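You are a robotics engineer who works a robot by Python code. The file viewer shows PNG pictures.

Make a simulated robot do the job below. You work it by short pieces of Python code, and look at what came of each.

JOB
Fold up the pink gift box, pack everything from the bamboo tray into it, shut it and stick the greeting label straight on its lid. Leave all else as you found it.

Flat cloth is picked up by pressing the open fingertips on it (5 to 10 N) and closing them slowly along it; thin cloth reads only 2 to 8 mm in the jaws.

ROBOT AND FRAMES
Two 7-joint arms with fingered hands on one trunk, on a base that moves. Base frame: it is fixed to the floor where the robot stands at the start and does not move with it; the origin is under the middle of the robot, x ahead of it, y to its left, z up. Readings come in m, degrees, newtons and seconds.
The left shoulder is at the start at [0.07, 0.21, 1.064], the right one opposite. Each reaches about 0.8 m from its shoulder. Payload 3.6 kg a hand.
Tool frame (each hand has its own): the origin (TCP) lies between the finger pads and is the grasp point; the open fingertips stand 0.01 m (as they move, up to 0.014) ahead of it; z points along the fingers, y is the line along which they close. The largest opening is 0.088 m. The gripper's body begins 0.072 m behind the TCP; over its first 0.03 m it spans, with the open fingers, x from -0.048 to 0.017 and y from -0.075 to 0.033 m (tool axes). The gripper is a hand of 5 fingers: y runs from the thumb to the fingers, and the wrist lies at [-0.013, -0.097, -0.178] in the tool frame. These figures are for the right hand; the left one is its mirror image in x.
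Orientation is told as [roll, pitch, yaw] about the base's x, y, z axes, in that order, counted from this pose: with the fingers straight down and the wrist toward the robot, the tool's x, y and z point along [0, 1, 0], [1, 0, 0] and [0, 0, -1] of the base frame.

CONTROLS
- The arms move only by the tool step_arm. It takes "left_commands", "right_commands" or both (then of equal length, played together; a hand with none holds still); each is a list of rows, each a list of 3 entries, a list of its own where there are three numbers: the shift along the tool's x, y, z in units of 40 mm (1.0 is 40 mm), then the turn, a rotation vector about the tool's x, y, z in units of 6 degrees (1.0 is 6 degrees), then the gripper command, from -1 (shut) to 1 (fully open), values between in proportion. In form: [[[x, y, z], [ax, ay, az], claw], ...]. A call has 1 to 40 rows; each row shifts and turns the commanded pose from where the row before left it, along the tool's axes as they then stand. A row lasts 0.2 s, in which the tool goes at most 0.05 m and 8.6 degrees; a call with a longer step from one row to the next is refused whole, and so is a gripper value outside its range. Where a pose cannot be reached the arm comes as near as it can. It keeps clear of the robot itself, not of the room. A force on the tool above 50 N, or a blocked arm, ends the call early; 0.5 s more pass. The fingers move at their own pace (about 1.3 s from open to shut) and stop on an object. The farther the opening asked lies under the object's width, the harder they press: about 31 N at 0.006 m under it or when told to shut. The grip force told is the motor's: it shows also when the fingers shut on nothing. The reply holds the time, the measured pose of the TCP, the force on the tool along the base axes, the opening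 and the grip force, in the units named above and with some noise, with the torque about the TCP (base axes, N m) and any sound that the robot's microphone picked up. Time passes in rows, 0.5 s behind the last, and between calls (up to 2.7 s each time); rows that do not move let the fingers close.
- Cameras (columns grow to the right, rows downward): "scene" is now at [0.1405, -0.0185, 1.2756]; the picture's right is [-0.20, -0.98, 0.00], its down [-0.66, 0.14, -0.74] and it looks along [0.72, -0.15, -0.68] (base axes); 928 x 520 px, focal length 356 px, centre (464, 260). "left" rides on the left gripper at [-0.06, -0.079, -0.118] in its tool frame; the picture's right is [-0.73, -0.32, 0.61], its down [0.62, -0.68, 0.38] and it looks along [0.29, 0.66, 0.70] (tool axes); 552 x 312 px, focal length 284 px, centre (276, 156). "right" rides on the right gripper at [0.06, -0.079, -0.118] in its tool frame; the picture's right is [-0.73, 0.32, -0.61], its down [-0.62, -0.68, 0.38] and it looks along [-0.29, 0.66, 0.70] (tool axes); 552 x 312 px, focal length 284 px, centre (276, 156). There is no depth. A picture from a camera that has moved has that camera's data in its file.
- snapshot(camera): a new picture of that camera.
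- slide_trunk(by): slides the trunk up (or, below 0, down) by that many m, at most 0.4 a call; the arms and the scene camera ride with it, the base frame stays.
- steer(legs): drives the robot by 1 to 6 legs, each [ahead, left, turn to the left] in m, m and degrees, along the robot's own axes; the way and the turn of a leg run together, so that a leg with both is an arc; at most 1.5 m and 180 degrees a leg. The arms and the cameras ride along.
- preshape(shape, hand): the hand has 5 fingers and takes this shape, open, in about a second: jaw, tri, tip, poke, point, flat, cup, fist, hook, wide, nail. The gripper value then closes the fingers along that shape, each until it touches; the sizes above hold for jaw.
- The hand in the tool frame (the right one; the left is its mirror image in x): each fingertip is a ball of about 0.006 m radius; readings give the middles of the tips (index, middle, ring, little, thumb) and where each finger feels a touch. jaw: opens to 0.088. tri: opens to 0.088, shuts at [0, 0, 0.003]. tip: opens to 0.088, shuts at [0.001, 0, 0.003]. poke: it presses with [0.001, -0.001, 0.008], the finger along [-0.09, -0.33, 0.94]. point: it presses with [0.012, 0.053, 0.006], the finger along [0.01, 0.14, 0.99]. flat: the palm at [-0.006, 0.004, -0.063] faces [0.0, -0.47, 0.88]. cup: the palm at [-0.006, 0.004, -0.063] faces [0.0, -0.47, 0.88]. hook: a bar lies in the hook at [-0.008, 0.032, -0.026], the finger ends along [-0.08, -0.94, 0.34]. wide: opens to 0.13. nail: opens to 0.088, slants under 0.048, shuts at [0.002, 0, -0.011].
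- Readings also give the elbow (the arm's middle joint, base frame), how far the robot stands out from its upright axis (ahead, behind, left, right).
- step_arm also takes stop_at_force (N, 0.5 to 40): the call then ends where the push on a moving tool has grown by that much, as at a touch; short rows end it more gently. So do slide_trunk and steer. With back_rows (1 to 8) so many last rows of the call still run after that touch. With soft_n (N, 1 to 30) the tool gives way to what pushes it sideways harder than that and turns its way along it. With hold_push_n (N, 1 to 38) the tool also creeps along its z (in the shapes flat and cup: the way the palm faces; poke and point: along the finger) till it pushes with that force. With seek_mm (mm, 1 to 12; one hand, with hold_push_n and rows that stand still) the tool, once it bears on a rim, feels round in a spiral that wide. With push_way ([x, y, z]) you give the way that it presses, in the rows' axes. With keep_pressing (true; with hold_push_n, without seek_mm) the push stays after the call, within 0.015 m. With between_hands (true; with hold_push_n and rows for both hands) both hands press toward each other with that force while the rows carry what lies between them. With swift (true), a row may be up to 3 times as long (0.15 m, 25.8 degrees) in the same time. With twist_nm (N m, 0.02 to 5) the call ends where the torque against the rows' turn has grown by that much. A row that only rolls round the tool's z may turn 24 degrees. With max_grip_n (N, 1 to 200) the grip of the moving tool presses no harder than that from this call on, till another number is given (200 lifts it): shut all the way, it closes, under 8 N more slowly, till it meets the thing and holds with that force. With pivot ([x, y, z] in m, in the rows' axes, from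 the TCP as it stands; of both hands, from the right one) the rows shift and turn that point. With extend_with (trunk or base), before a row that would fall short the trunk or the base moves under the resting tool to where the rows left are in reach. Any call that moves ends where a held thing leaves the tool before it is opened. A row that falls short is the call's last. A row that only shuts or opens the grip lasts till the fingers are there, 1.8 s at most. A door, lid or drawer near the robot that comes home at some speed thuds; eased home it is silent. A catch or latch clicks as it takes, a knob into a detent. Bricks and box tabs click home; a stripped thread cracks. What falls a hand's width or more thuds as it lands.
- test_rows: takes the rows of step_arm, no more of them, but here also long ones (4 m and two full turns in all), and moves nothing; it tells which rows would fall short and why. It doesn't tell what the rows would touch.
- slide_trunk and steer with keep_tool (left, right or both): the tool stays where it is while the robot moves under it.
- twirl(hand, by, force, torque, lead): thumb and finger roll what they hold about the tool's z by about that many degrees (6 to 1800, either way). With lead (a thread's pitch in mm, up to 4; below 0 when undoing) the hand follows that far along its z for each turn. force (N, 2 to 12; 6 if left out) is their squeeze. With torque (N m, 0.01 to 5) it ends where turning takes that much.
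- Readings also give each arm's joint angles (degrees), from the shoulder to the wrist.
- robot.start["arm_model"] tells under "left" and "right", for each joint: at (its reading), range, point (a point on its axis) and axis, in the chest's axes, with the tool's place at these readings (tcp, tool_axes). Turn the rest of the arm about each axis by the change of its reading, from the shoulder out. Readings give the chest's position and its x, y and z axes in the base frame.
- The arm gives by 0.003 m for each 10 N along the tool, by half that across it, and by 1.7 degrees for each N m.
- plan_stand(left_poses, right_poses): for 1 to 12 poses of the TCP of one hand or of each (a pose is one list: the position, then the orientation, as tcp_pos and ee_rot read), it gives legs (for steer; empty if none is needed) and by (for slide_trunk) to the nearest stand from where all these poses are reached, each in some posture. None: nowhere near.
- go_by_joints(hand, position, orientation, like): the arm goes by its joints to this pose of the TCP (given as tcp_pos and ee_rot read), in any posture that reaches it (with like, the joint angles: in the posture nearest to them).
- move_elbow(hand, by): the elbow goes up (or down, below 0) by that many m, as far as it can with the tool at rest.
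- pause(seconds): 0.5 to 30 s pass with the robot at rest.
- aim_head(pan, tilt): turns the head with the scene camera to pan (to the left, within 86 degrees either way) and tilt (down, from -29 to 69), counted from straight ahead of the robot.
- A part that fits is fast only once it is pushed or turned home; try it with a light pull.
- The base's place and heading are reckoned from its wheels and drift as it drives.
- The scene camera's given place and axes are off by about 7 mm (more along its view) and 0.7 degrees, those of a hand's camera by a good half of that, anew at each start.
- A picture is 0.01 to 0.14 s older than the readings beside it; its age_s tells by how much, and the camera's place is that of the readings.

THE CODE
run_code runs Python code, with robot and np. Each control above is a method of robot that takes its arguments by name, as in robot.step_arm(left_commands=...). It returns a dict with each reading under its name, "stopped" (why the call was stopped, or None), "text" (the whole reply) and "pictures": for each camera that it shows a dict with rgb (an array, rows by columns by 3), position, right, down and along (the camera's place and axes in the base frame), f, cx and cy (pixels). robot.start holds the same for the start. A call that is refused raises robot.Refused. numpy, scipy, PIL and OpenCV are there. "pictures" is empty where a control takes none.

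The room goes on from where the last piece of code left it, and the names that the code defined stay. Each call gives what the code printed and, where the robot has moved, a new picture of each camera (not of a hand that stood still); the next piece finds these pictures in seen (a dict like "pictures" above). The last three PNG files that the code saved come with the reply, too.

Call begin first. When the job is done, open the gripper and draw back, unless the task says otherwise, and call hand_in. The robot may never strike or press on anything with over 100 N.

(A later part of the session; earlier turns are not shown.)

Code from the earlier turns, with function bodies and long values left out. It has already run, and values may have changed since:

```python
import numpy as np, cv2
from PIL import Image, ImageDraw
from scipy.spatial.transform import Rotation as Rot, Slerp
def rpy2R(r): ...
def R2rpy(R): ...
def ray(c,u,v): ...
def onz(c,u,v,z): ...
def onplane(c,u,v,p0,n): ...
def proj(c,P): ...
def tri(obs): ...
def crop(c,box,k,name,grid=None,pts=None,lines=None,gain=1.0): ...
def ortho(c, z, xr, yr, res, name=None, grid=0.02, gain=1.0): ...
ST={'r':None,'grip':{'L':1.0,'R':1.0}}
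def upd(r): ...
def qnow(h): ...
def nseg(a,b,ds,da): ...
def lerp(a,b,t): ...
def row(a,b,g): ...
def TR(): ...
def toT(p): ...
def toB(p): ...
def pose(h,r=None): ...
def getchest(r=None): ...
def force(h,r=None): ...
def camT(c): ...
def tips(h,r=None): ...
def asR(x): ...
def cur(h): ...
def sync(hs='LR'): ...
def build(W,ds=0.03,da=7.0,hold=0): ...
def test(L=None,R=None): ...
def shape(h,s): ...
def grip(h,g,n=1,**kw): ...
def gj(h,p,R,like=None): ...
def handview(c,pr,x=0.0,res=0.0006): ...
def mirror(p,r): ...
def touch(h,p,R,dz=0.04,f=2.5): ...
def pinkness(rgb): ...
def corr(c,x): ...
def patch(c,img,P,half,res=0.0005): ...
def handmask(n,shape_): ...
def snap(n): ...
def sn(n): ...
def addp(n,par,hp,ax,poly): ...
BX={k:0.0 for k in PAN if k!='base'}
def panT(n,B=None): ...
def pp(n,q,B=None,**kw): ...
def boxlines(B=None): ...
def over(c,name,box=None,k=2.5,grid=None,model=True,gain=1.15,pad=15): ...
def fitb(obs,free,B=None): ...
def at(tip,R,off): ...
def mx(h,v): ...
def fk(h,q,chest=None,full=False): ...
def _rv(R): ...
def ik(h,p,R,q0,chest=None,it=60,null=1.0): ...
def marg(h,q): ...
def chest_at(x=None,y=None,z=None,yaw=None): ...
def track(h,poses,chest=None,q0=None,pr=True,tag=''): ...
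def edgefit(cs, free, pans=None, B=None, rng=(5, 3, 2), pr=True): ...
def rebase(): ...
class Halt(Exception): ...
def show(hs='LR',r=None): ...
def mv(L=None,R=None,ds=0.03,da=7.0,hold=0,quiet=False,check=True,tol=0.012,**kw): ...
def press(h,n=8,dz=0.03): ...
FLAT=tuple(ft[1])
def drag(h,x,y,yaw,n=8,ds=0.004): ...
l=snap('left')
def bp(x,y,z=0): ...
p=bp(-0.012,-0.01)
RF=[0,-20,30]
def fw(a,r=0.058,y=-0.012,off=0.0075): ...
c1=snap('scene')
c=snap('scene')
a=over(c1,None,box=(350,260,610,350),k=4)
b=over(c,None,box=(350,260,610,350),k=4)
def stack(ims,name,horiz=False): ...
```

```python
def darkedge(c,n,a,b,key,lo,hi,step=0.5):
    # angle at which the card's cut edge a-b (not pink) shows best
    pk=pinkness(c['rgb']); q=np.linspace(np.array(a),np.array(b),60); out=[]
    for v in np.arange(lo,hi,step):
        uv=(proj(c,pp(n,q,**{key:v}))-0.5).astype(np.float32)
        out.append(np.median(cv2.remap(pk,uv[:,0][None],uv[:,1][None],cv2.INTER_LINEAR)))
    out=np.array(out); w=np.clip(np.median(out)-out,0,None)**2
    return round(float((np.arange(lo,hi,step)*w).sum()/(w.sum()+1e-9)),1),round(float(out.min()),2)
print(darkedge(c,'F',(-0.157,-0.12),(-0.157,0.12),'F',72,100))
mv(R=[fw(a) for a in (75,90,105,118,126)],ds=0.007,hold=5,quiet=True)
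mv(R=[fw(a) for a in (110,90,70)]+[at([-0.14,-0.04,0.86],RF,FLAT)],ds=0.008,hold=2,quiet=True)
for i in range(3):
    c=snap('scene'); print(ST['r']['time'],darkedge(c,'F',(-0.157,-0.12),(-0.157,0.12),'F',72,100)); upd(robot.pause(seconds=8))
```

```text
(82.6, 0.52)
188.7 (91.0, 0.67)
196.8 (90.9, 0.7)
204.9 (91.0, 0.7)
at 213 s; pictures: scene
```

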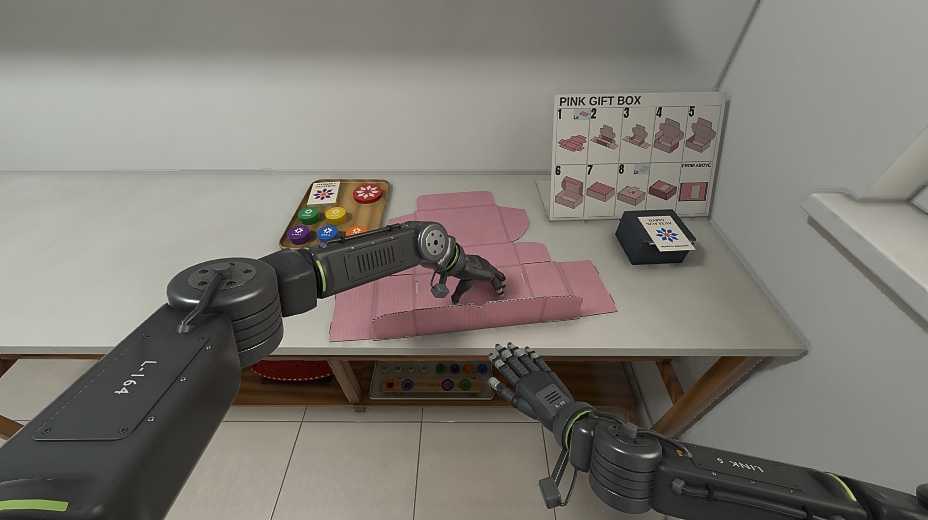

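```python
BX['F']=91
sync(); p,R=pose('L')
mv(L=[(p+[0,0,0.02],None),(p+[0,0.01,0.11],None),([-0.06,0.22,0.96],[0,0,-55])],quiet=True)
mv(R=[([-0.17,-0.10,0.92],[0,-15,20])],quiet=True)
shape('R','jaw')
def gv(gap): return float(np.clip(gap/0.044-1,-1,1))
g=pp('F',[-0.079-0.05,-0.035]); print(g)
Rg=[0,0,BX['yaw']]
mv(R=[(g+[0,0,0.07],Rg,gv(0.04)),(g,Rg)],ds=0.015,hold=1)
grip('R',-1,n=2,max_grip_n=15)
print(tips('R'))
```

```text
err L [-0.4 -1.8 -4.9] mm 1.7 deg
[-0.0534 -0.0455  0.8515]
R p [-0.0528 -0.046   0.8515] rpy [-0.  -0.1  7. ] F [ 0.1 -0.2  0.2] gap 0.0389 gf 0.0 q [ 77  32 -98 105  38 -68  80] elb [-0.25 -0.34  1.1 ]
R p [-0.0529 -0.0465  0.8517] rpy [ 0.1 -0.1  7.1] Fm [ 0. -0.  0.] gap 0.0002 gf 14.8 q [ 77  32 -98 105  38 -67  80] elb [-0.25 -0.34  1.1 ]
  | right_touch: [[0.0032, -0.0027, 0.003], [-0.009, -0.0012, 0.0025], [-0.0235, -0.0024, 0.0009], [-0.0358, -0.0033, -0.0103], [0.0003, -0.0053, 0.0024]]
[[-0.0517 -0.0432  0.8487]
 [-0.0495 -0.0555  0.8497]
 [-0.0481 -0.0691  0.8507]
 [-0.0474 -0.0824  0.8609]
 [-0.0608 -0.0476  0.8497]]
at 228 s; pictures: scene, right, left
```

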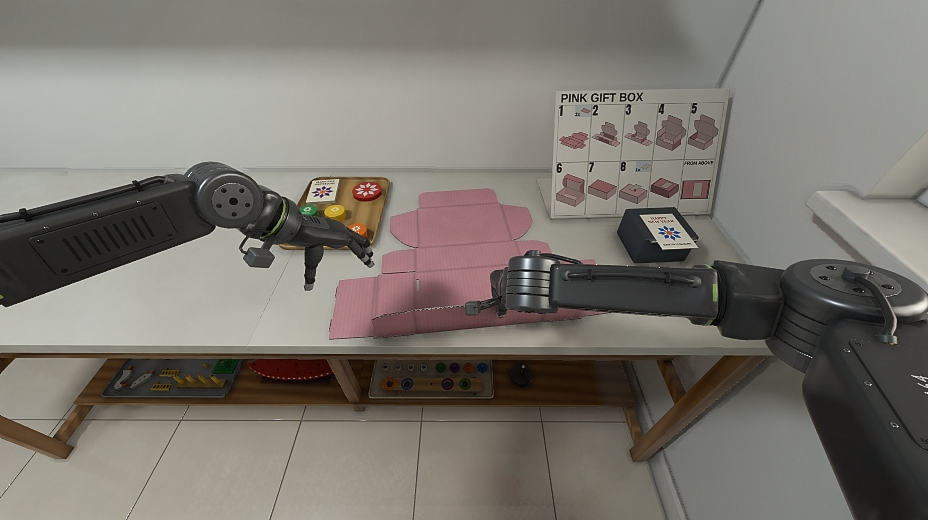

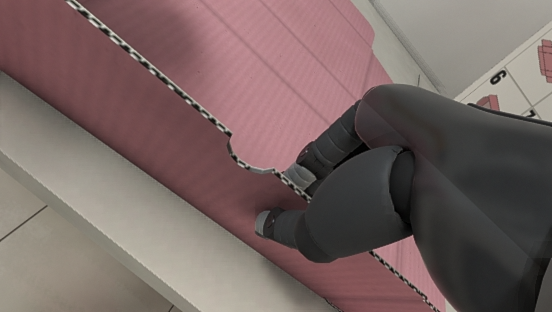

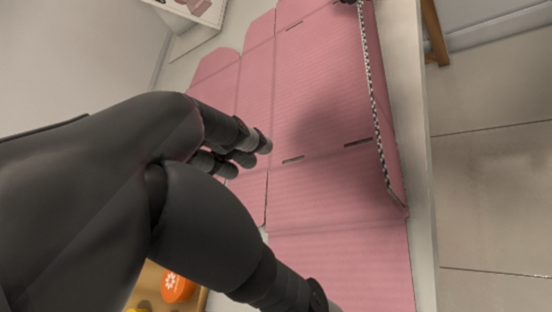

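```python
def carry(h,x,y,yaw,dz=0.0,ds=0.006,**kw):
    p,R=cur(h); Rz=Rot.from_euler('z',yaw-BX['yaw'],degrees=True).as_matrix()
    p2=Rz@(p-[BX['x'],BX['y'],0])+[x,y,dz]
    r=mv(**{h:[(p2,Rz@R)]},ds=ds,da=1.0,hold=2,**kw); BX.update(x=x,y=y,yaw=yaw); return r
carry('R',-0.01,0,0.0); carry('R',-0.05,0,0.0)
grip('R',gv(0.04),n=1,quiet=True,max_grip_n=200)
p,R=cur('R'); mv(R=[(p+[0,0,0.07],None),([-0.10,-0.25,0.96],[0,0,40],1.0)],quiet=True)
c=snap('scene'); l=snap('left'); r_=snap('right'); edgefit([c,l,r_],['x','y','yaw'],pans=['lid','tuck','wL','wR','beL','beR','iL','iR','oL','oR'],rng=(8,4,2))
print(darkedge(c,'F',(-0.157,-0.12),(-0.157,0.12),'F',72,105))
over(c,'a.png',k=2.5)
```

```text
R p [-0.0886 -0.0356  0.8521] rpy [ 0.   0.  -0.1] Fm [-0.6  0.   0.1] gap 0.0002 gf 14.6 q [  81   29 -105  111   37  -75   95] elb [-0.24 -0.32  1.11]
  | right_touch: [[0.0021, -0.0006, 0.0028], [-0.0077, -0.0008, 0.0018], [-0.0229, -0.0026, 0.0], [-0.0343, -0.0038, -0.0098], [0.0003, -0.0049, 0.0017]]
R p [-0.1291 -0.0369  0.8519] rpy [ 0.   0.  -0.2] Fm [ 0.3 -0.1  0.1] gap 0.0002 gf 15.6 q [  92   26 -118  120   39  -74  109] elb [-0.23 -0.31  1.15]
  | right_touch: [[0.0022, -0.0005, 0.0021], [-0.0083, -0.0024, 0.0018], [-0.0214, -0.0033, -0.0005], -, [-0.0007, -0.0055, 0.0019]]
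{'x': -0.047, 'y': -0.0088, 'yaw': -5.1} n 365 med 0.27
(85.2, 0.41)
at 237 s; pictures: scene, right, a.png
```

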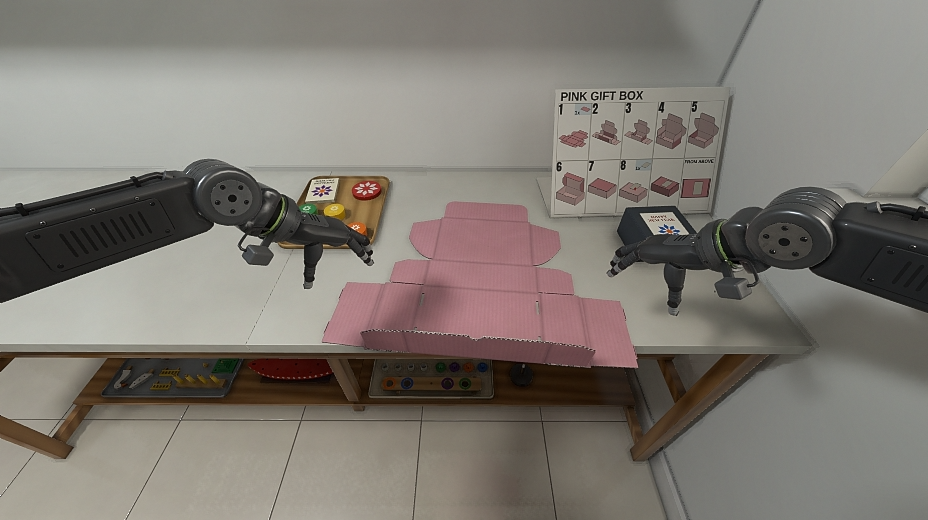

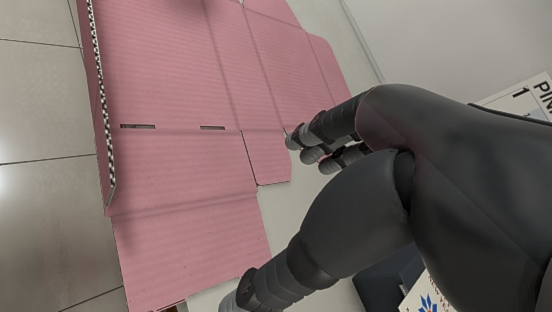

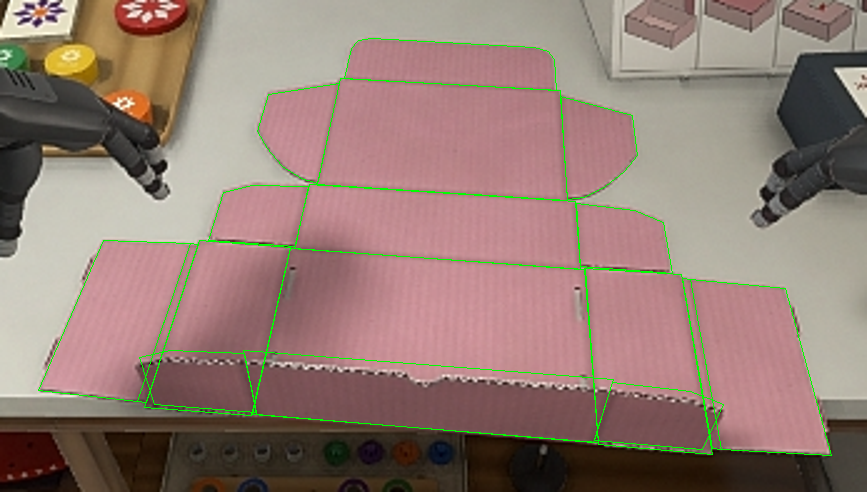

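```python
BX['F']=85
def Rzy(z,y):
    z=np.array(z,float);z/=np.linalg.norm(z);y=np.array(y,float);y-=z*(y@z);y/=np.linalg.norm(y);return np.array([np.cross(y,z),y,z]).T
def rot(ax,deg): 
    ax=np.array(ax,float); return Rot.from_rotvec(ax/np.linalg.norm(ax)*np.radians(deg)).as_matrix()
def fork(psi,t):
    a=np.array([np.cos(np.radians(psi)),np.sin(np.radians(psi)),0]); t=np.radians(t); Z=np.array([0,0,1.])
    return Rzy(a*np.cos(t)-Z*np.sin(t),-Z*np.cos(t)-a*np.sin(t))
MID=(-0.0095,0.050,0.003)
axB=rot([0,0,1],BX['yaw'])@[0,-1,0]
def lidpath(psi):
    P=[at(bp(0.225,-0.215,0.05),fork(psi,17),MID),at(bp(0.235,-0.195,0.005),fork(psi,17),MID),at(bp(0.245,-0.145,0.005),fork(psi,17),MID)]
    for th,ro,ps,t in ((20,15,psi,8),(45,40,psi+10,0),(70,65,80,0),(90,80,85,0),(110,90,90,0),(127,100,90,0)):
        P.append(at(pp('lid',[0.245,-0.14,-0.008],B=dict(BX,B=th,lid=min(th,20))),rot(axB,ro)@fork(ps+BX['yaw'],t),MID))
    return P
for cx in (-0.44,-0.48,-0.52):
  for cz in (1.05,1.17):
    for psi in (55,75):
        track('R',lidpath(psi),chest_at(x=cx,z=cz),tag=str((cx,cz,psi)))
    track('L',[(bp(-0.005,0,0.08),[0,0,-80]),(bp(-0.005,0,0.01),[0,0,-80]),(bp(-0.01,0.2,0.08),[0,0,-80]),(bp(-0.01,0.2,0.01),[0,0,-80])],chest_at(x=cx,z=cz))
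```

```text
(-0.44, 1.05, 55) R score -19 ['26/j3', '27/j3', '28/j3', '1/j7', '21/j7', '12/j4', '2/j4', '1/j4!20mm', '1/j4!19mm'] q0 [ 111   56 -121   86  126  -47  138] elb [-0.19 -0.44  1.1 ] [-0.4  -0.51  1.04]
(-0.44, 1.05, 75) R score -19 ['18/j6', '22/j6', '25/j6', '35/j5', '33/j5', '12/j4', '2/j4', '1/j4!20mm', '1/j4!19mm'] q0 [ 105   50 -117   70  139  -63  110] elb [-0.16 -0.42  1.09] [-0.53 -0.37  0.85]
 L score 21 ['22/j4', '23/j4', '21/j4', '22/j4'] q0 [ 101   35 -100  122   91  -45    7] elb [-0.11  0.37  1.1 ] [-0.24  0.5   1.05]
(-0.44, 1.17, 55) R score 12 ['20/j6', '25/j6', '26/j6', '14/j7', '32/j4', '22/j4', '15/j4', '12/j4', '18/j4'] q0 [ 51  52 -54  81  89 -61 140] elb [-0.2  -0.43  1.05] [-0.55 -0.3   0.94]
(-0.44, 1.17, 75) R score 12 ['26/j6', '26/j5', '28/j5', '35/j5', '27/j5', '22/j4', '15/j4', '12/j4', '18/j4'] q0 [  87   48 -112   64  138  -55  101] elb [-0.15 -0.41  1.15] [-0.54 -0.33  0.95]
 L score 25 ['26/j4', '33/j4', '25/j4', '31/j3'] q0 [  88   33 -109  118   72  -37   11] elb [-0.1   0.36  1.15] [-0.21  0.48  1.14]
(-0.48, 1.05, 55) R score 1 ['28/j3', '30/j3', '31/j3', '16/j7', '14/j7', '19/j3', '9/j4', '2/j4', '2/j4'] q0 [ 106   49 -119   73  132  -50  132] elb [-0.2  -0.42  1.1 ] [-0.42 -0.51  1.04]
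(-0.48, 1.05, 75) R score 1 ['12/j6', '15/j6', '17/j6', '31/j5', '30/j5', '20/j4', '9/j4', '2/j4', '2/j4'] q0 [ 100   42 -114   54  142  -69  104] elb [-0.17 -0.38  1.08] [-0.53 -0.4   0.85]
 L score 24 ['31/j4', '32/j4', '24/j6', '31/j4'] q0 [ 99  34 -99 113  97 -46  -2] elb [-0.14  0.37  1.09] [-0.25  0.48  1.05]
(-0.48, 1.17, 55) R score 17 ['31/j5', '30/j5', '33/j5', '21/j3', '27/j7', '29/j4', '21/j4', '17/j4', '22/j4'] q0 [  90   46 -116   67  133  -41  123] elb [-0.18 -0.4   1.16] [-0.35 -0.49  1.1 ]
(-0.48, 1.17, 75) R score 17 ['18/j6', '17/j6', '18/j6', '32/j5', '27/j5', '24/j5', '21/j4', '17/j4', '22/j4'] q0 [  84   38 -107   45  140  -63   96] elb [-0.16 -0.37  1.13] [-0.54 -0.35  0.93]
 L score 34 ['35/j4', '36/j3', '34/j4', '39/j3'] q0 [  88   31 -108  109   82  -36   -1] elb [-0.14  0.36  1.15] [-0.23  0.47  1.12]
(-0.52, 1.05, 55) R score 8 ['25/j6', '28/j6', '30/j6', '28/j7', '42/j4', '29/j4', '17/j4', '9/j4', '8/j4'] q0 [ 101   41 -115   57  136  -56  126] elb [-0.21 -0.38  1.09] [-0.52 -0.43  0.85]
(-0.52, 1.05, 75) R score -301 ['1/j6', '1/j6!6mm', '1/j6!11mm', '1/j4!54mm', '1/j4!109mm', '1/j4!187mm', '1/j4!237mm', '1/j4!281mm', '1/j4!302mm'] q0 [  95   26 -120   22  154  -80   94] elb [-0.17 -0.31  1.06] [-0.19 -0.24  0.9 ]
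 L score 22 ['33/j6', '40/j6', '22/j6', '30/j6'] q0 [ 98  31 -98 103 103 -48 -12] elb [-0.18  0.35  1.08] [-0.27  0.47  1.04]
(-0.52, 1.17, 55) R score 23 ['28/j5', '27/j5', '30/j5', '36/j3', '39/j5', '38/j4', '28/j4', '23/j4', '27/j4'] q0 [  85   38 -110   49  136  -48  117] elb [-0.2  -0.37  1.14] [-0.55 -0.35  0.92]
(-0.52, 1.17, 75) R score -237 ['2/j6!11mm', '2/j4!27mm', '2/j4!31mm', '1/j4!41mm', '1/j4!88mm', '1/j4!155mm', '1/j4!196mm', '1/j4!229mm', '1/j4!238mm'] q0 [ 78  18 -96   4 136 -79  84] elb [-0.16 -0.27  1.1 ] [-0.24 -0.24  0.95]
 L score 34 ['42/j3', '39/j3', '34/j6', '40/j6'] q0 [  86   29 -105   99   92  -37  -13] elb [-0.17  0.34  1.14] [-0.26  0.45  1.11]
at 237 s; pictures: none, as the robot has not moved
```

```python
mv(L=[([-0.10,0.20,0.97],[0,0,-65])],R=[([-0.08,-0.22,1.0],[0,0,50])],quiet=True)
r=upd(robot.steer(legs=[[0.085,0,0]])); sync(); print(getchest()[0]); upd(robot.aim_head(pan=0,tilt=50))
c=snap('scene'); edgefit([c],['x','y','yaw'],pans=['lid','tuck','wL','wR','beL','beR','iL','iR','oL','oR'],rng=(5,3,2))
def jpath(h,q1,n=12):
    q0=qnow(h); p0,R0_=fk(h,q0); pm,Rm=pose(h); out=[]
    for t in np.linspace(0,1,n+1)[1:]:
        p,R=fk(h,q0+(np.array(q1)-q0)*t); out.append((p+(pm-p0)*(1-t),R))
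    return out
tgt=at(bp(0.17,-0.20,0.13),fork(55,17),MID)
q1,e=ik('R',*tgt,[85,38,-110,49,136,-48,117]); print(qnow('R'),q1,e)
jp=jpath('R',q1); print(np.round([p for p,R in jp],3))
mv(R=jp+[tgt],ds=0.04,da=8)
mv(R=[at(bp(0.225,-0.215,0.05),fork(55,17),MID)])
print(tips('R'))
```

```text
err L [ 0.9 -3.8 -2.6] mm 1.5 deg
[-0.4991  0.0113  1.1612]
{'x': -0.0463, 'y': -0.008, 'yaw': -5.1} n 192 med 0.25
[ 113.4   66.  -115.1  108.9  105.3  -47.2  -12.9] [ 105.1655   53.7698 -119.2212   85.3047  123.667   -43.6414  140.2341] 2.4889543996248528e-05
[[ 0.008 -0.216  0.999]
 [ 0.011 -0.21   0.998]
 [ 0.017 -0.205  0.997]
 [ 0.025 -0.2    0.998]
 [ 0.035 -0.197  0.998]
 [ 0.046 -0.195  0.998]
 [ 0.058 -0.194  0.997]
 [ 0.071 -0.196  0.996]
 [ 0.084 -0.199  0.994]
 [ 0.097 -0.204  0.991]
 [ 0.109 -0.211  0.986]
 [ 0.12  -0.218  0.98 ]]
R p [ 0.1184 -0.2186  0.9807] rpy [   0.    72.9 -124.8] F [0.4 0.4 0. ] gap 0.088 gf 0.0 q [ 110   53 -126   87  128  -41  138] elb [-0.24 -0.43  1.21]
R p [ 0.1712 -0.2378  0.8997] rpy [  -0.3   73.  -125. ] F [0.2 0.1 0.6] gap 0.088 gf 0.1 q [  91   44 -116   62  136  -43  121] elb [-0.19 -0.39  1.15]
[[ 0.1679 -0.2503  0.8528]
 [ 0.1577 -0.2416  0.8505]
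 [ 0.1443 -0.2363  0.8517]
 [ 0.125  -0.2423  0.8591]
 [ 0.18   -0.2251  0.9475]]
at 248 s; pictures: scene, right, left
```

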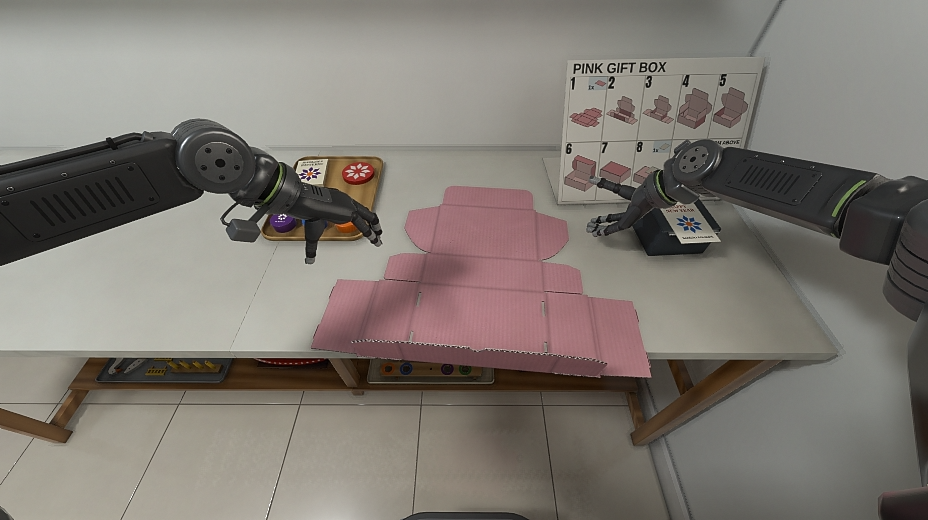

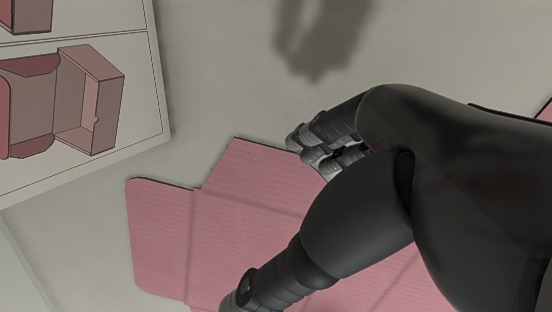

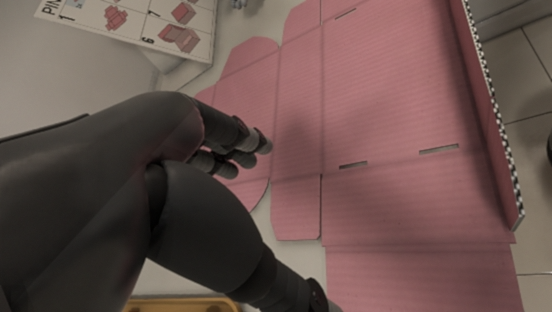

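```python
p=bp(0.0,0.0)
mv(L=[([p[0],p[1]+0.03,0.93],[0,0,-80]),([p[0],p[1],0.86],[0,0,-85]),([p[0],p[1],0.823],None)],quiet=True)
press('L',18)
RK=fork(55,15)
mv(R=[at(bp(0.222,-0.200,0.018),RK,MID)],ds=0.01,quiet=True)
r=mv(R=[at(bp(0.222,-0.200,-0.005),RK,MID)],ds=0.001,stop_at_force=2)
print(tips('R'))
r=mv(R=[(None,None)],hold=4,hold_push_n=2,push_way=[float(v) for v in RK.T@[0,0,-1]])
print(tips('R'))
```

```text
L p [-0.0463 -0.0086  0.8107] rpy [  0.4  -1.6 -85. ] Fm [-1.1  2.3 13.8] gap 0.0825 gf 0.0 q [  78   29 -106   96   90  -33  -23] elb [-0.16  0.34  1.09]
  | left_still pressing with: 18
  | left_touch: [-, [0.0068, 0.0533, 0.0093], -, -, [0.0, -0.0514, 0.0057]]
R p [ 0.1699 -0.2253  0.8557] rpy [   0.6   74.7 -124.2] F [0.6 0.2 2.1] gap 0.0872 gf 0.0 q [  83   42 -112   60  137  -39  117] elb [-0.19 -0.38  1.12]
  | left_still pressing with: 18
  | left_touch: [-, [0.0073, 0.0516, 0.0088], -, -, [-0.0029, -0.0506, 0.0072]]
  | right_touch: [-, [-0.0082, 0.0595, -0.0086], -, -, -]
  | stopped in row 14 (right hand): the force on the tool changed by as much as was asked; the commanded pose now lies on the row's line, as far along as the tool got
[[ 0.1676 -0.2367  0.8085]
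 [ 0.1569 -0.2288  0.8077]
 [ 0.144  -0.2226  0.8073]
 [ 0.1245 -0.2288  0.814 ]
 [ 0.1777 -0.2136  0.9039]]
R p [ 0.1692 -0.2249  0.8569] rpy [   0.6   74.9 -124.3] Fm [1.1 0.2 2.8] gap 0.088 gf 0.2 q [  83   42 -112   60  137  -39  117] elb [-0.19 -0.38  1.12]
  | left_still pressing with: 18
  | left_touch: [-, [0.0074, 0.0529, 0.0091], -, -, [-0.0024, -0.0506, 0.0068]]
  | right_touch: [-, [-0.0091, 0.0617, -0.0085], -, -, -]
[[ 0.167  -0.2363  0.8096]
 [ 0.1558 -0.2282  0.8082]
 [ 0.1434 -0.2221  0.8084]
 [ 0.1239 -0.2283  0.8151]
 [ 0.1769 -0.2134  0.9052]]
at 262 s; pictures: scene, right, left
```

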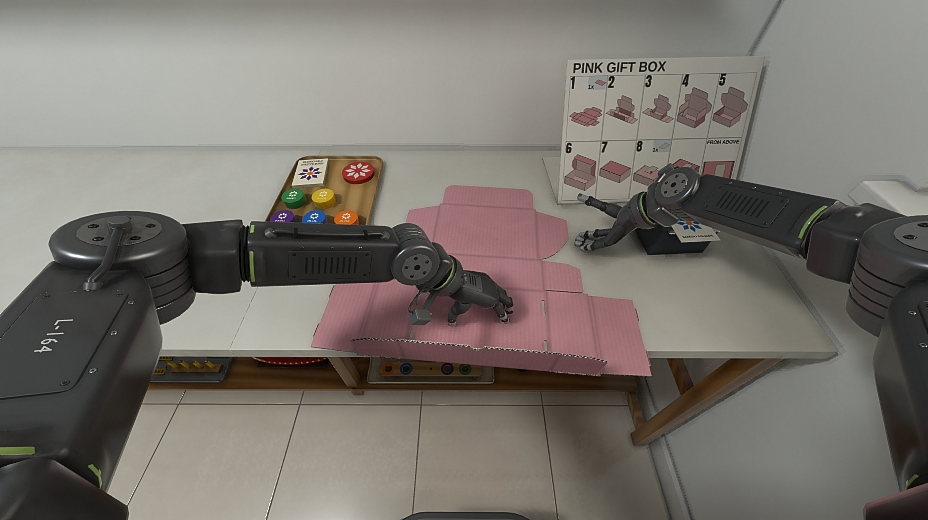

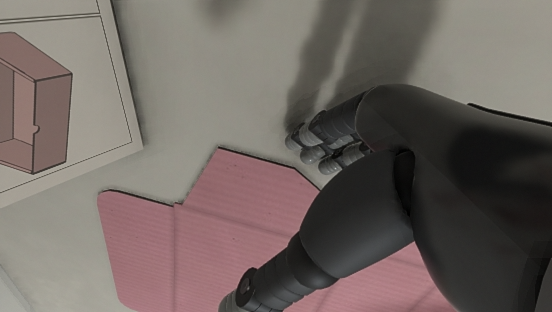

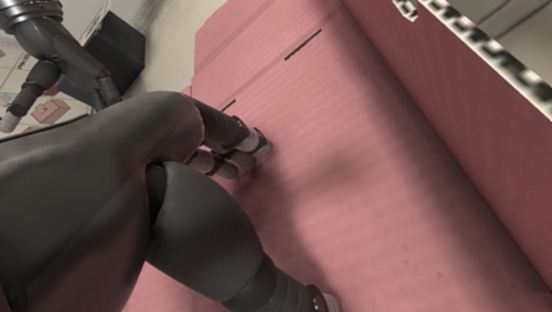

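```python
sync('R'); RK=fork(55,36)
mv(R=[at(bp(0.222,-0.200,0.014),RK,MID)],ds=0.005,da=5,quiet=True)
r=mv(R=[at(bp(0.222,-0.200,-0.005),RK,MID)],ds=0.001,stop_at_force=2,quiet=True)
r=mv(R=[(None,None)],hold=4,hold_push_n=2,push_way=[float(v) for v in RK.T@[0,0,-1]])
print(tips('R'))
p,R=pose('R'); a=np.array([np.cos(np.radians(55)),np.sin(np.radians(55)),0])
r=mv(R=[(p+a*0.03,None)],ds=0.0015,stop_at_force=4)
print(tips('R'))
c=snap('right'); crop(c,(180,90,380,230),4,'a.png',gain=1.4)
```

```text
R p [ 0.1798 -0.2097  0.8476] rpy [  -0.3   54.1 -125.3] Fm [-0.  -0.   1.8] gap 0.0874 gf 0.0 q [  90   27 -124   48  128  -53  133] elb [-0.15 -0.32  1.14]
  | left_still pressing with: 18
  | left_touch: [-, [0.007, 0.0532, 0.0098], -, -, [-0.0028, -0.0517, 0.0068]]
  | right_touch: [[0.0079, 0.0549, 0.006], [-0.0084, 0.0534, 0.0072], -, -, -]
[[ 0.1681 -0.2341  0.8071]
 [ 0.1576 -0.2262  0.8053]
 [ 0.1444 -0.2201  0.8068]
 [ 0.1269 -0.2234  0.8189]
 [ 0.1971 -0.1851  0.8878]]
R p [ 0.1883 -0.1967  0.8483] rpy [  -0.3   53.4 -125.2] F [-2.2 -1.   3.2] gap 0.0861 gf 0.2 q [  88   24 -122   43  128  -56  133] elb [-0.14 -0.3   1.14]
  | left_still pressing with: 18
  | left_touch: [-, [0.0068, 0.053, 0.0092], -, -, [-0.0028, -0.0525, 0.0077]]
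  | right_touch: [-, [-0.0091, 0.0531, 0.0096], -, -, -]
  | stopped in row 13 (right hand): the force on the tool changed by as much as was asked; the commanded pose now lies on the row's line, as far along as the tool got
[[ 0.1763 -0.2215  0.8082]
 [ 0.1638 -0.2135  0.8042]
 [ 0.1526 -0.2076  0.8079]
 [ 0.1352 -0.2108  0.8201]
 [ 0.2058 -0.1717  0.8881]]
at 273 s; pictures: scene, right, a.png
```

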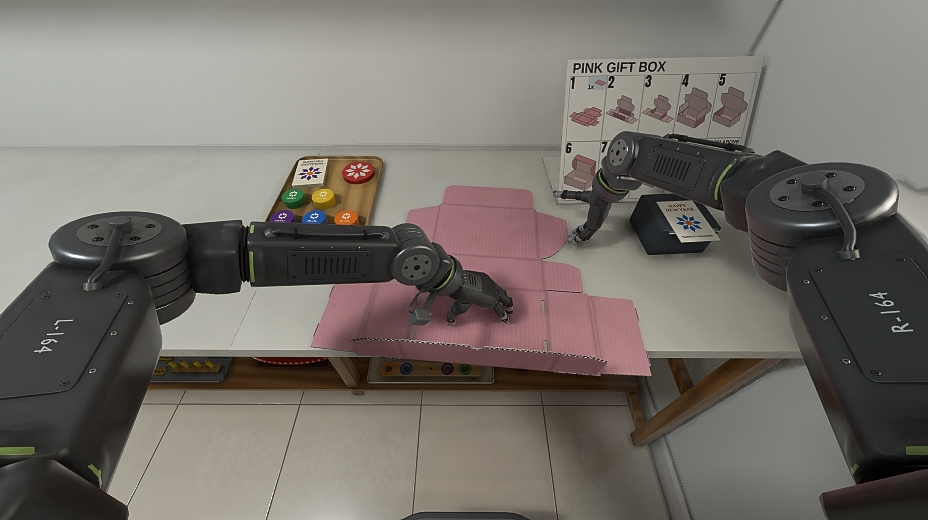

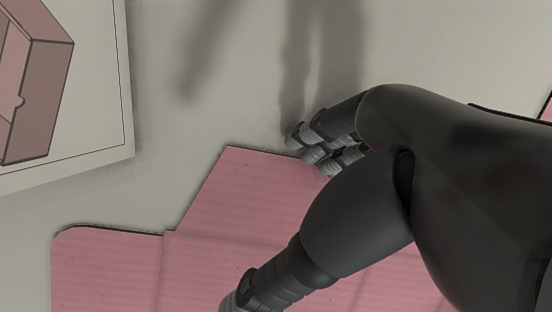

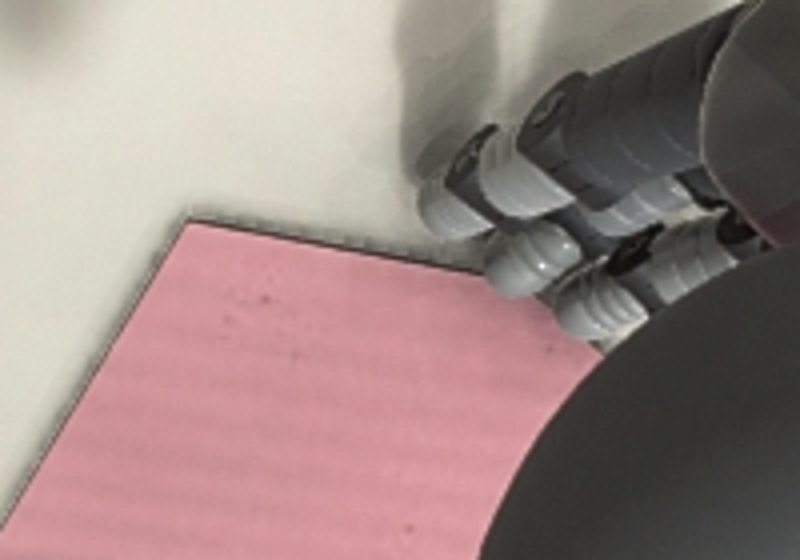

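```python
sync(); RK=fork(55,15)
mv(R=[(pose('R')[0]-a*0.012+[0,0,0.008],None),at(bp(0.218,-0.207,0.0095),RK,MID)],ds=0.005,da=5,quiet=True)
p,R=pose('L'); mv(L=[(p+[0,0,0.02],None),(p+[0,0.0,0.115],None)],quiet=True)
g=pp('F',[-0.079-0.055,0.025]); print(g)
Rg=[0,-8,BX['yaw']]
track('L',[(g+[0,0,0.07],Rg),(g,Rg)],q0=qnow('L'))
mv(L=[(g+[0,0,0.07],Rg,gv(0.04)),(g,Rg)],ds=0.015,hold=1)
grip('L',-1,n=2,max_grip_n=12)
print(tips('L'),tips('R'))
```

```text
err L [ 0.4 -1.1 -8.8] mm 1.3 deg
[-0.1276  0.0243  0.8563]
 L score 4 ['4/j4', '6/j6'] q0 [ 124    3 -132  140   46  -72  144] elb [-0.16  0.22  1.31] [-0.14  0.19  1.25]
L p [-0.1269  0.0263  0.8494] rpy [ 1.3 -7.2 -5.4] F [0.  0.7 0.2] gap 0.0403 gf 0.0 q [ 104    4 -136  132   33  -81  141] elb [-0.13  0.22  1.22]
  | right_touch: [-, [-0.0099, 0.0617, -0.0085], -, -, -]
  err L [ 0.7  2.  -6.9] mm 1.5 deg
L p [-0.1268  0.0262  0.8493] rpy [ 1.4 -7.2 -5.5] Fm [ 0.  -0.1  0.1] gap 0.0001 gf 11.7 q [ 104    4 -136  132   33  -81  141] elb [-0.13  0.22  1.22]
  | left_touch: [[-0.0047, -0.0004, 0.0036], [0.0096, 0.0, 0.0029], -, [0.0356, -0.0021, -0.0099], [-0.0012, -0.0045, 0.0016]]
  err L [ 0.7  1.9 -7. ] mm 1.6 deg
[[-0.1244  0.0212  0.8472]
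 [-0.1217  0.036   0.8468]
 [-0.1197  0.0479  0.8515]
 [-0.1225  0.0617  0.8596]
 [-0.1343  0.0266  0.8461]] [[ 0.1657 -0.2414  0.8093]
 [ 0.1543 -0.2321  0.8075]
 [ 0.1423 -0.2271  0.8081]
 [ 0.1226 -0.2332  0.8146]
 [ 0.1751 -0.22    0.9052]]
at 286 s; pictures: scene, right, left
```

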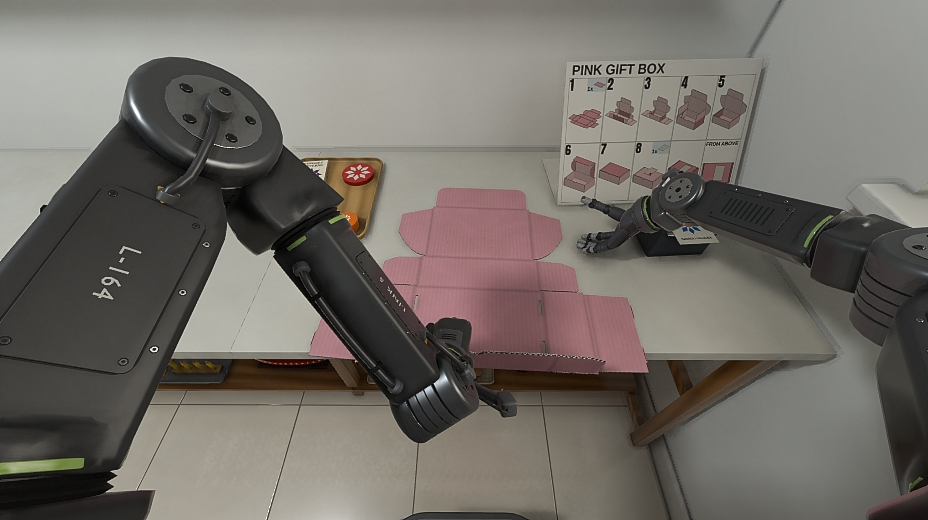

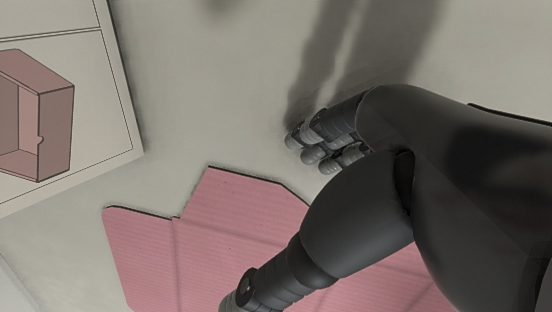

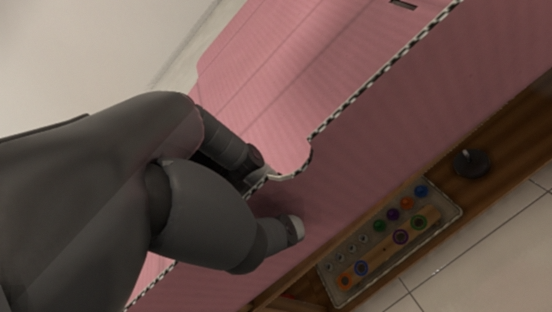

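```python
sync()
c=snap('scene'); r_=snap('right'); BX['yaw']=-3.2; edgefit([c,r_],['x','y','yaw'],pans=['lid','tuck','wL','wR','beL','beR','iR','oR'],rng=(6,3,2))
p,R=pose('L')
mv(L=[(p+[-0.010,0,-0.008],None)],ds=0.002,hold=3)
c=snap('scene'); r_=snap('right')
stack([over(c,None,box=(380,160,680,390),k=2.5),over(r_,None,box=(0,0,400,312),k=1.85)],'a.png',True)
```

```text
{'x': -0.0469, 'y': -0.0052, 'yaw': -3.0} n 188 med 0.3
L p [-0.1367  0.0235  0.8411] rpy [ 1.2 -7.3 -5.4] Fm [-0.2  0.6  4.2] gap 0.0001 gf 11.8 q [ 103    0 -138  132   32  -82  146] elb [-0.13  0.2   1.22]
  | left_touch: [[-0.0061, -0.0003, 0.0046], [0.0093, -0.0011, 0.0039], -, -, [-0.0005, -0.0038, 0.001]]
at 288 s; pictures: scene, left, a.png
```

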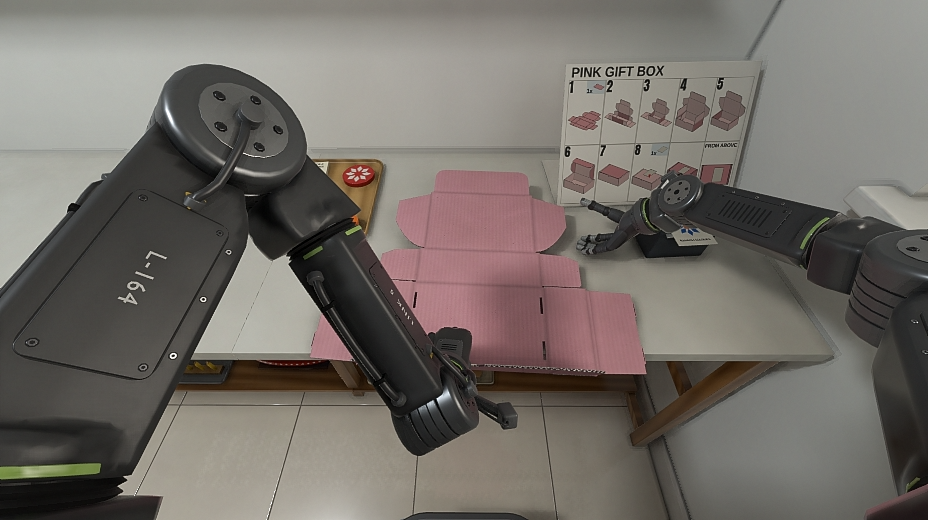

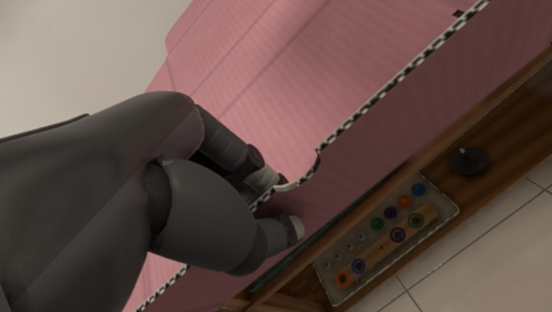

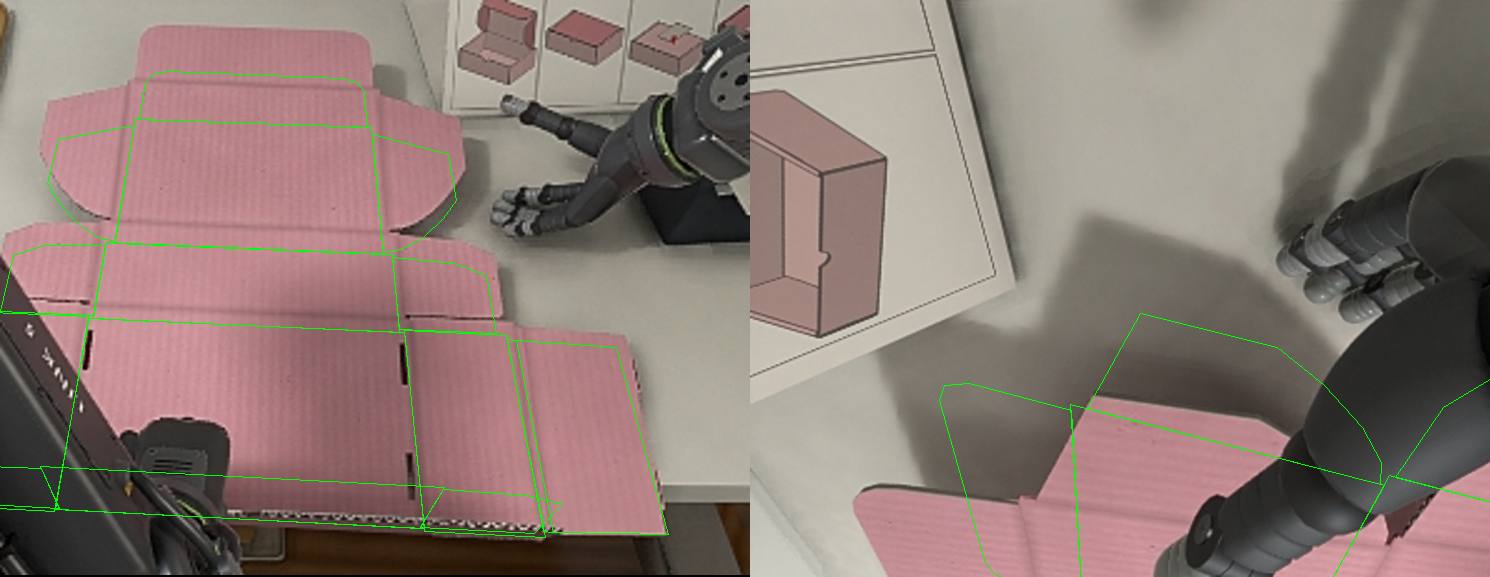

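```python
sync('R'); RK=fork(62,6)
mv(R=[at(bp(0.225,-0.207,0.013),RK,MID)],ds=0.005,da=4,quiet=True)
r=mv(R=[at(bp(0.25,-0.138,0.013),RK,MID)],ds=0.005,stop_at_force=4)
print(tips('R'))
p,R=cur('L')
mv(L=[(p+[0.008,0,0.006],None)],ds=0.002,hold=1)
grip('L',gv(0.04),n=1,quiet=True,max_grip_n=200)
p,R=cur('L'); mv(L=[(p+[0,0,0.06],None),(bp(-0.03,0.03,0.13),[0,0,-50],0.5),(bp(-0.01,0.0,0.10),[0,0,-85],1.0)],quiet=True)
c=snap('scene'); r_=snap('right')
stack([over(c,None,box=(380,160,680,390),k=2.5),over(r_,None,box=(0,0,400,312),k=1.85)],'a.png',True)
```

```text
R p [ 0.2028 -0.159   0.8666] rpy [   1.2   83.9 -116.5] F [-1.  -0.4 -0.1] gap 0.086 gf 0.0 q [ 71  29 -91  39 136 -49 102] elb [-0.16 -0.32  1.08]
  | left_touch: [[-0.0039, 0.0002, 0.0037], [0.0094, -0.0015, 0.0037], -, -, [0.0009, -0.0039, 0.0005]]
  | right_touch: [-, -, -, [-0.0385, 0.0309, -0.0382], -]
[[ 0.2055 -0.1638  0.8183]
 [ 0.1939 -0.1571  0.8166]
 [ 0.1804 -0.1526  0.8168]
 [ 0.1591 -0.1612  0.8196]
 [ 0.2055 -0.1535  0.9164]]
L p [-0.1299  0.0242  0.8469] rpy [ 1.3 -7.2 -5.3] F [-0.4  0.1 -0.7] gap 0.0001 gf 12.0 q [ 104    1 -138  132   33  -80  145] elb [-0.13  0.21  1.22]
  | left_touch: [[-0.0055, 0.0002, 0.0042], [0.0084, -0.001, 0.0035], -, [0.0349, -0.0038, -0.0094], [0.0005, -0.0029, 0.0023]]
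  | right_touch: [-, -, -, [-0.0382, 0.0334, -0.029], -]
at 300 s; pictures: scene, right, left, a.png
```

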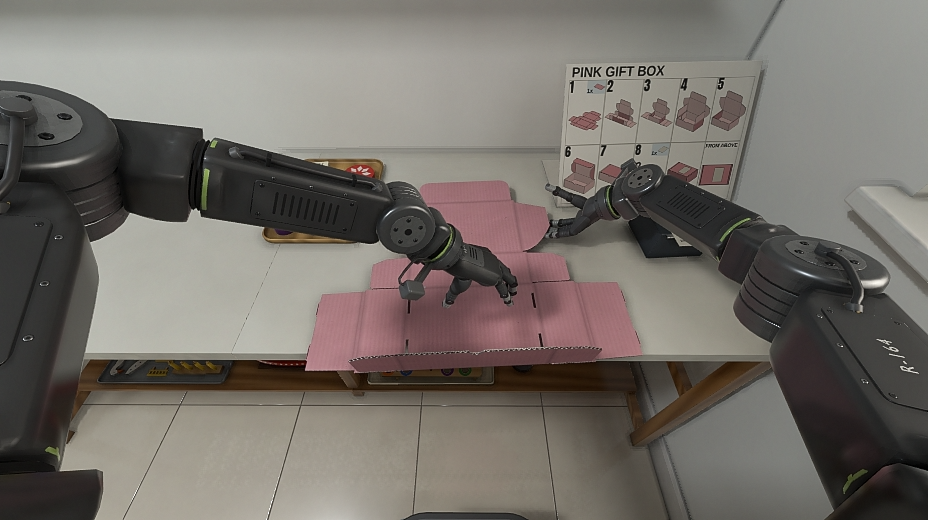

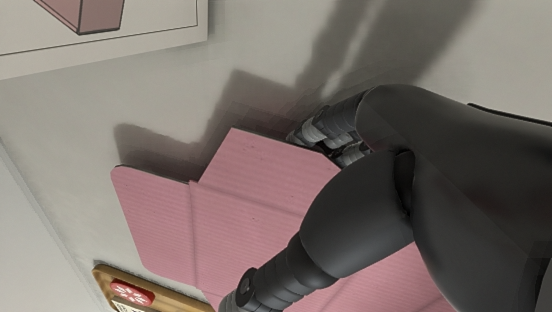

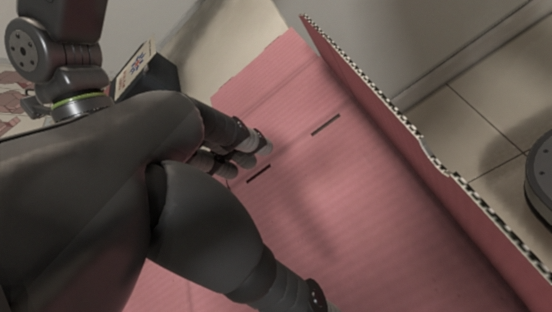

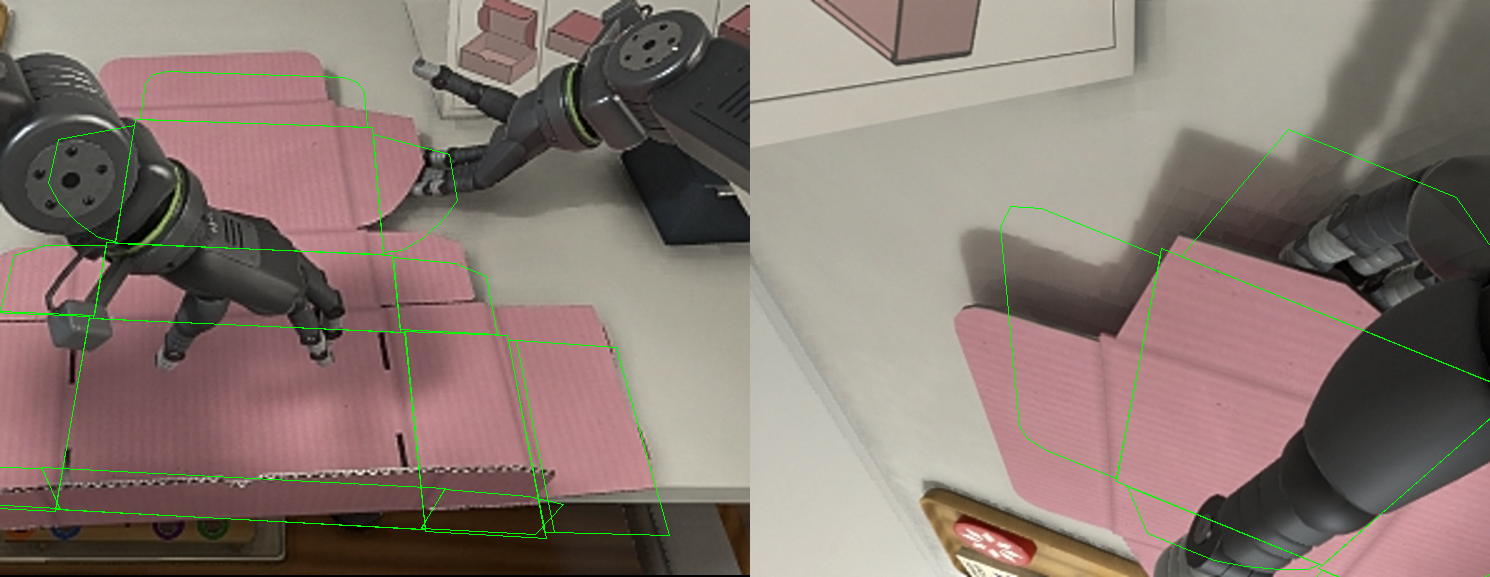

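```python
def u(x,y,x0=380,y0=160,k=2.5): return (x0+x/k,y0+y/k)
obs=[(c,'base',(-0.042,-0.1172),u(402,450)),(c,'base',(0.042,-0.1172),u(384,351)),(c,'base',(-0.042,0.1172),u(67,462)),(c,'iR',(-0.074,-0.2845),u(656,488)),(c,'iR',(0.074,-0.2845),u(594,305)),(c,'wR',(0.28,-0.181),u(414,118)),
     (r_,'wR',(0.28,-0.181),((1178-750)/1.85,236/1.85)),(r_,'lid',(0.3125,-0.1125),((1101-750)/1.85,338/1.85)),(c,'iL',(-0.074,0.2845),(305.5,371)),(c,'iL',(0.074,0.2845),(321,294))]
fitb(obs,['x','y','z','yaw','pitch','roll','B'])
edgefit([c,r_],['x','y','z','yaw','pitch','roll','B'],pans=['lid','tuck','wR','beL','beR','iR','oR','iL','oL'],rng=(3,2))
print(darkedge(c,'F',(-0.157,-0.12),(-0.157,0.12),'F',65,105))
Ti=np.linalg.inv(panT('wR')); print(tips('R')@Ti[:3,:3].T+Ti[:3,3])
```

```text
{'x': -0.0426, 'y': 0.0028, 'z': 0.0065, 'yaw': 2.7666, 'pitch': -3.7689, 'roll': -0.6531, 'B': -1.0808} res [ 0.5  1.  -0.  -1.4 -0.2  2.4  0.  -1.  -1.  -1.2 -1.1  0.6  2.  -0.4 -2.   0.3 -0.3 -0.9  1.  -0.4]
{'x': -0.0447, 'y': 0.0031, 'z': 0.0064, 'yaw': 2.4, 'pitch': -3.4, 'roll': -1.2, 'B': -0.8} n 199 med 0.3
(86.2, 0.34)
[[ 0.2439 -0.1771 -0.0074]
 [ 0.2321 -0.1695 -0.0067]
 [ 0.2189 -0.1645 -0.0058]
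 [ 0.1991 -0.1723 -0.0006]
 [ 0.2485 -0.1683  0.0926]]
at 300 s; pictures: none, as the robot has not moved
```

```python
BX.update(z=0,pitch=0,roll=0,B=6,F=86)
p=bp(0.005,0.0); sync()
mv(L=[([p[0],p[1],0.85],[0,0,-85]),([p[0],p[1],0.828],None)],ds=0.015,quiet=True)
press('L',20,dz=0.035)
axB=rot([0,0,1],BX['yaw'])@[0,-1,0]
def lp(th,ro,ps,t,lid=0,d=0.245,y=-0.138): return at(pp('lid',[d,y,-0.008],B=dict(BX,B=th,lid=lid)),rot(axB,ro)@fork(ps+BX['yaw'],t),MID)
mv(R=[lp(10,5,65,0,y=-0.16),lp(15,12,70,-5,y=-0.14)],ds=0.005,da=3)
mv(R=[lp(25,28,72,-8,lid=8)],ds=0.006,da=3,hold=3)
c=snap('scene'); r_=snap('right'); BX.update(B=25,lid=8)
stack([over(c,None,box=(380,130,680,390),k=2.2),over(r_,None,box=(0,0,400,312),k=1.85)],'a.png',True)
```

```text
L p [-0.0383  0.0036  0.8103] rpy [  0.6  -1.7 -84.9] Fm [-1.2  2.  15.7] gap 0.0823 gf 0.0 q [  87   26 -120   94  106  -22  -32] elb [-0.14  0.33  1.14]
  | left_still pressing with: 20
  | left_touch: [-, [0.0073, 0.0531, 0.0096], -, -, [0.0002, -0.0502, 0.0067]]
  | right_touch: [-, -, [-0.0245, 0.0459, -0.0048], -, -]
R p [ 0.2006 -0.1398  0.8842] rpy [128.8  75.7  21.6] F [ 0.4 -2.1 -1.7] gap 0.0853 gf 0.1 q [ 66  16 -66  12 137 -65  67] elb [-0.15 -0.26  1.06]
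  | left_still pressing with: 20
  | left_touch: [-, [0.0075, 0.0529, 0.0098], -, -, [0.0, -0.0513, 0.0065]]
  | right_touch: [-, -, [-0.0226, 0.0445, 0.0015], [-0.0376, 0.0355, -0.0277], -]
  err R [ 1.9 -2.8 -2.3] mm 0.2 deg
R p [ 0.1705 -0.1413  0.9194] rpy [120.8  58.9  17. ] Fm [ 0.3 -1.6 -2.4] gap 0.0847 gf 0.1 q [ 56  33 -62  48 142 -50  59] elb [-0.2  -0.35  1.03]
  | left_still pressing with: 20
  | left_touch: [-, [0.0075, 0.0526, 0.0093], -, -, [-0.0005, -0.0512, 0.0056]]
  | right_touch: [-, [-0.0098, 0.0455, 0.005], [-0.024, 0.0467, 0.0022], -, -]
  err R [-0.9 -2.9 -2.4] mm 0.2 deg
at 312 s; pictures: scene, right, left, a.png
```

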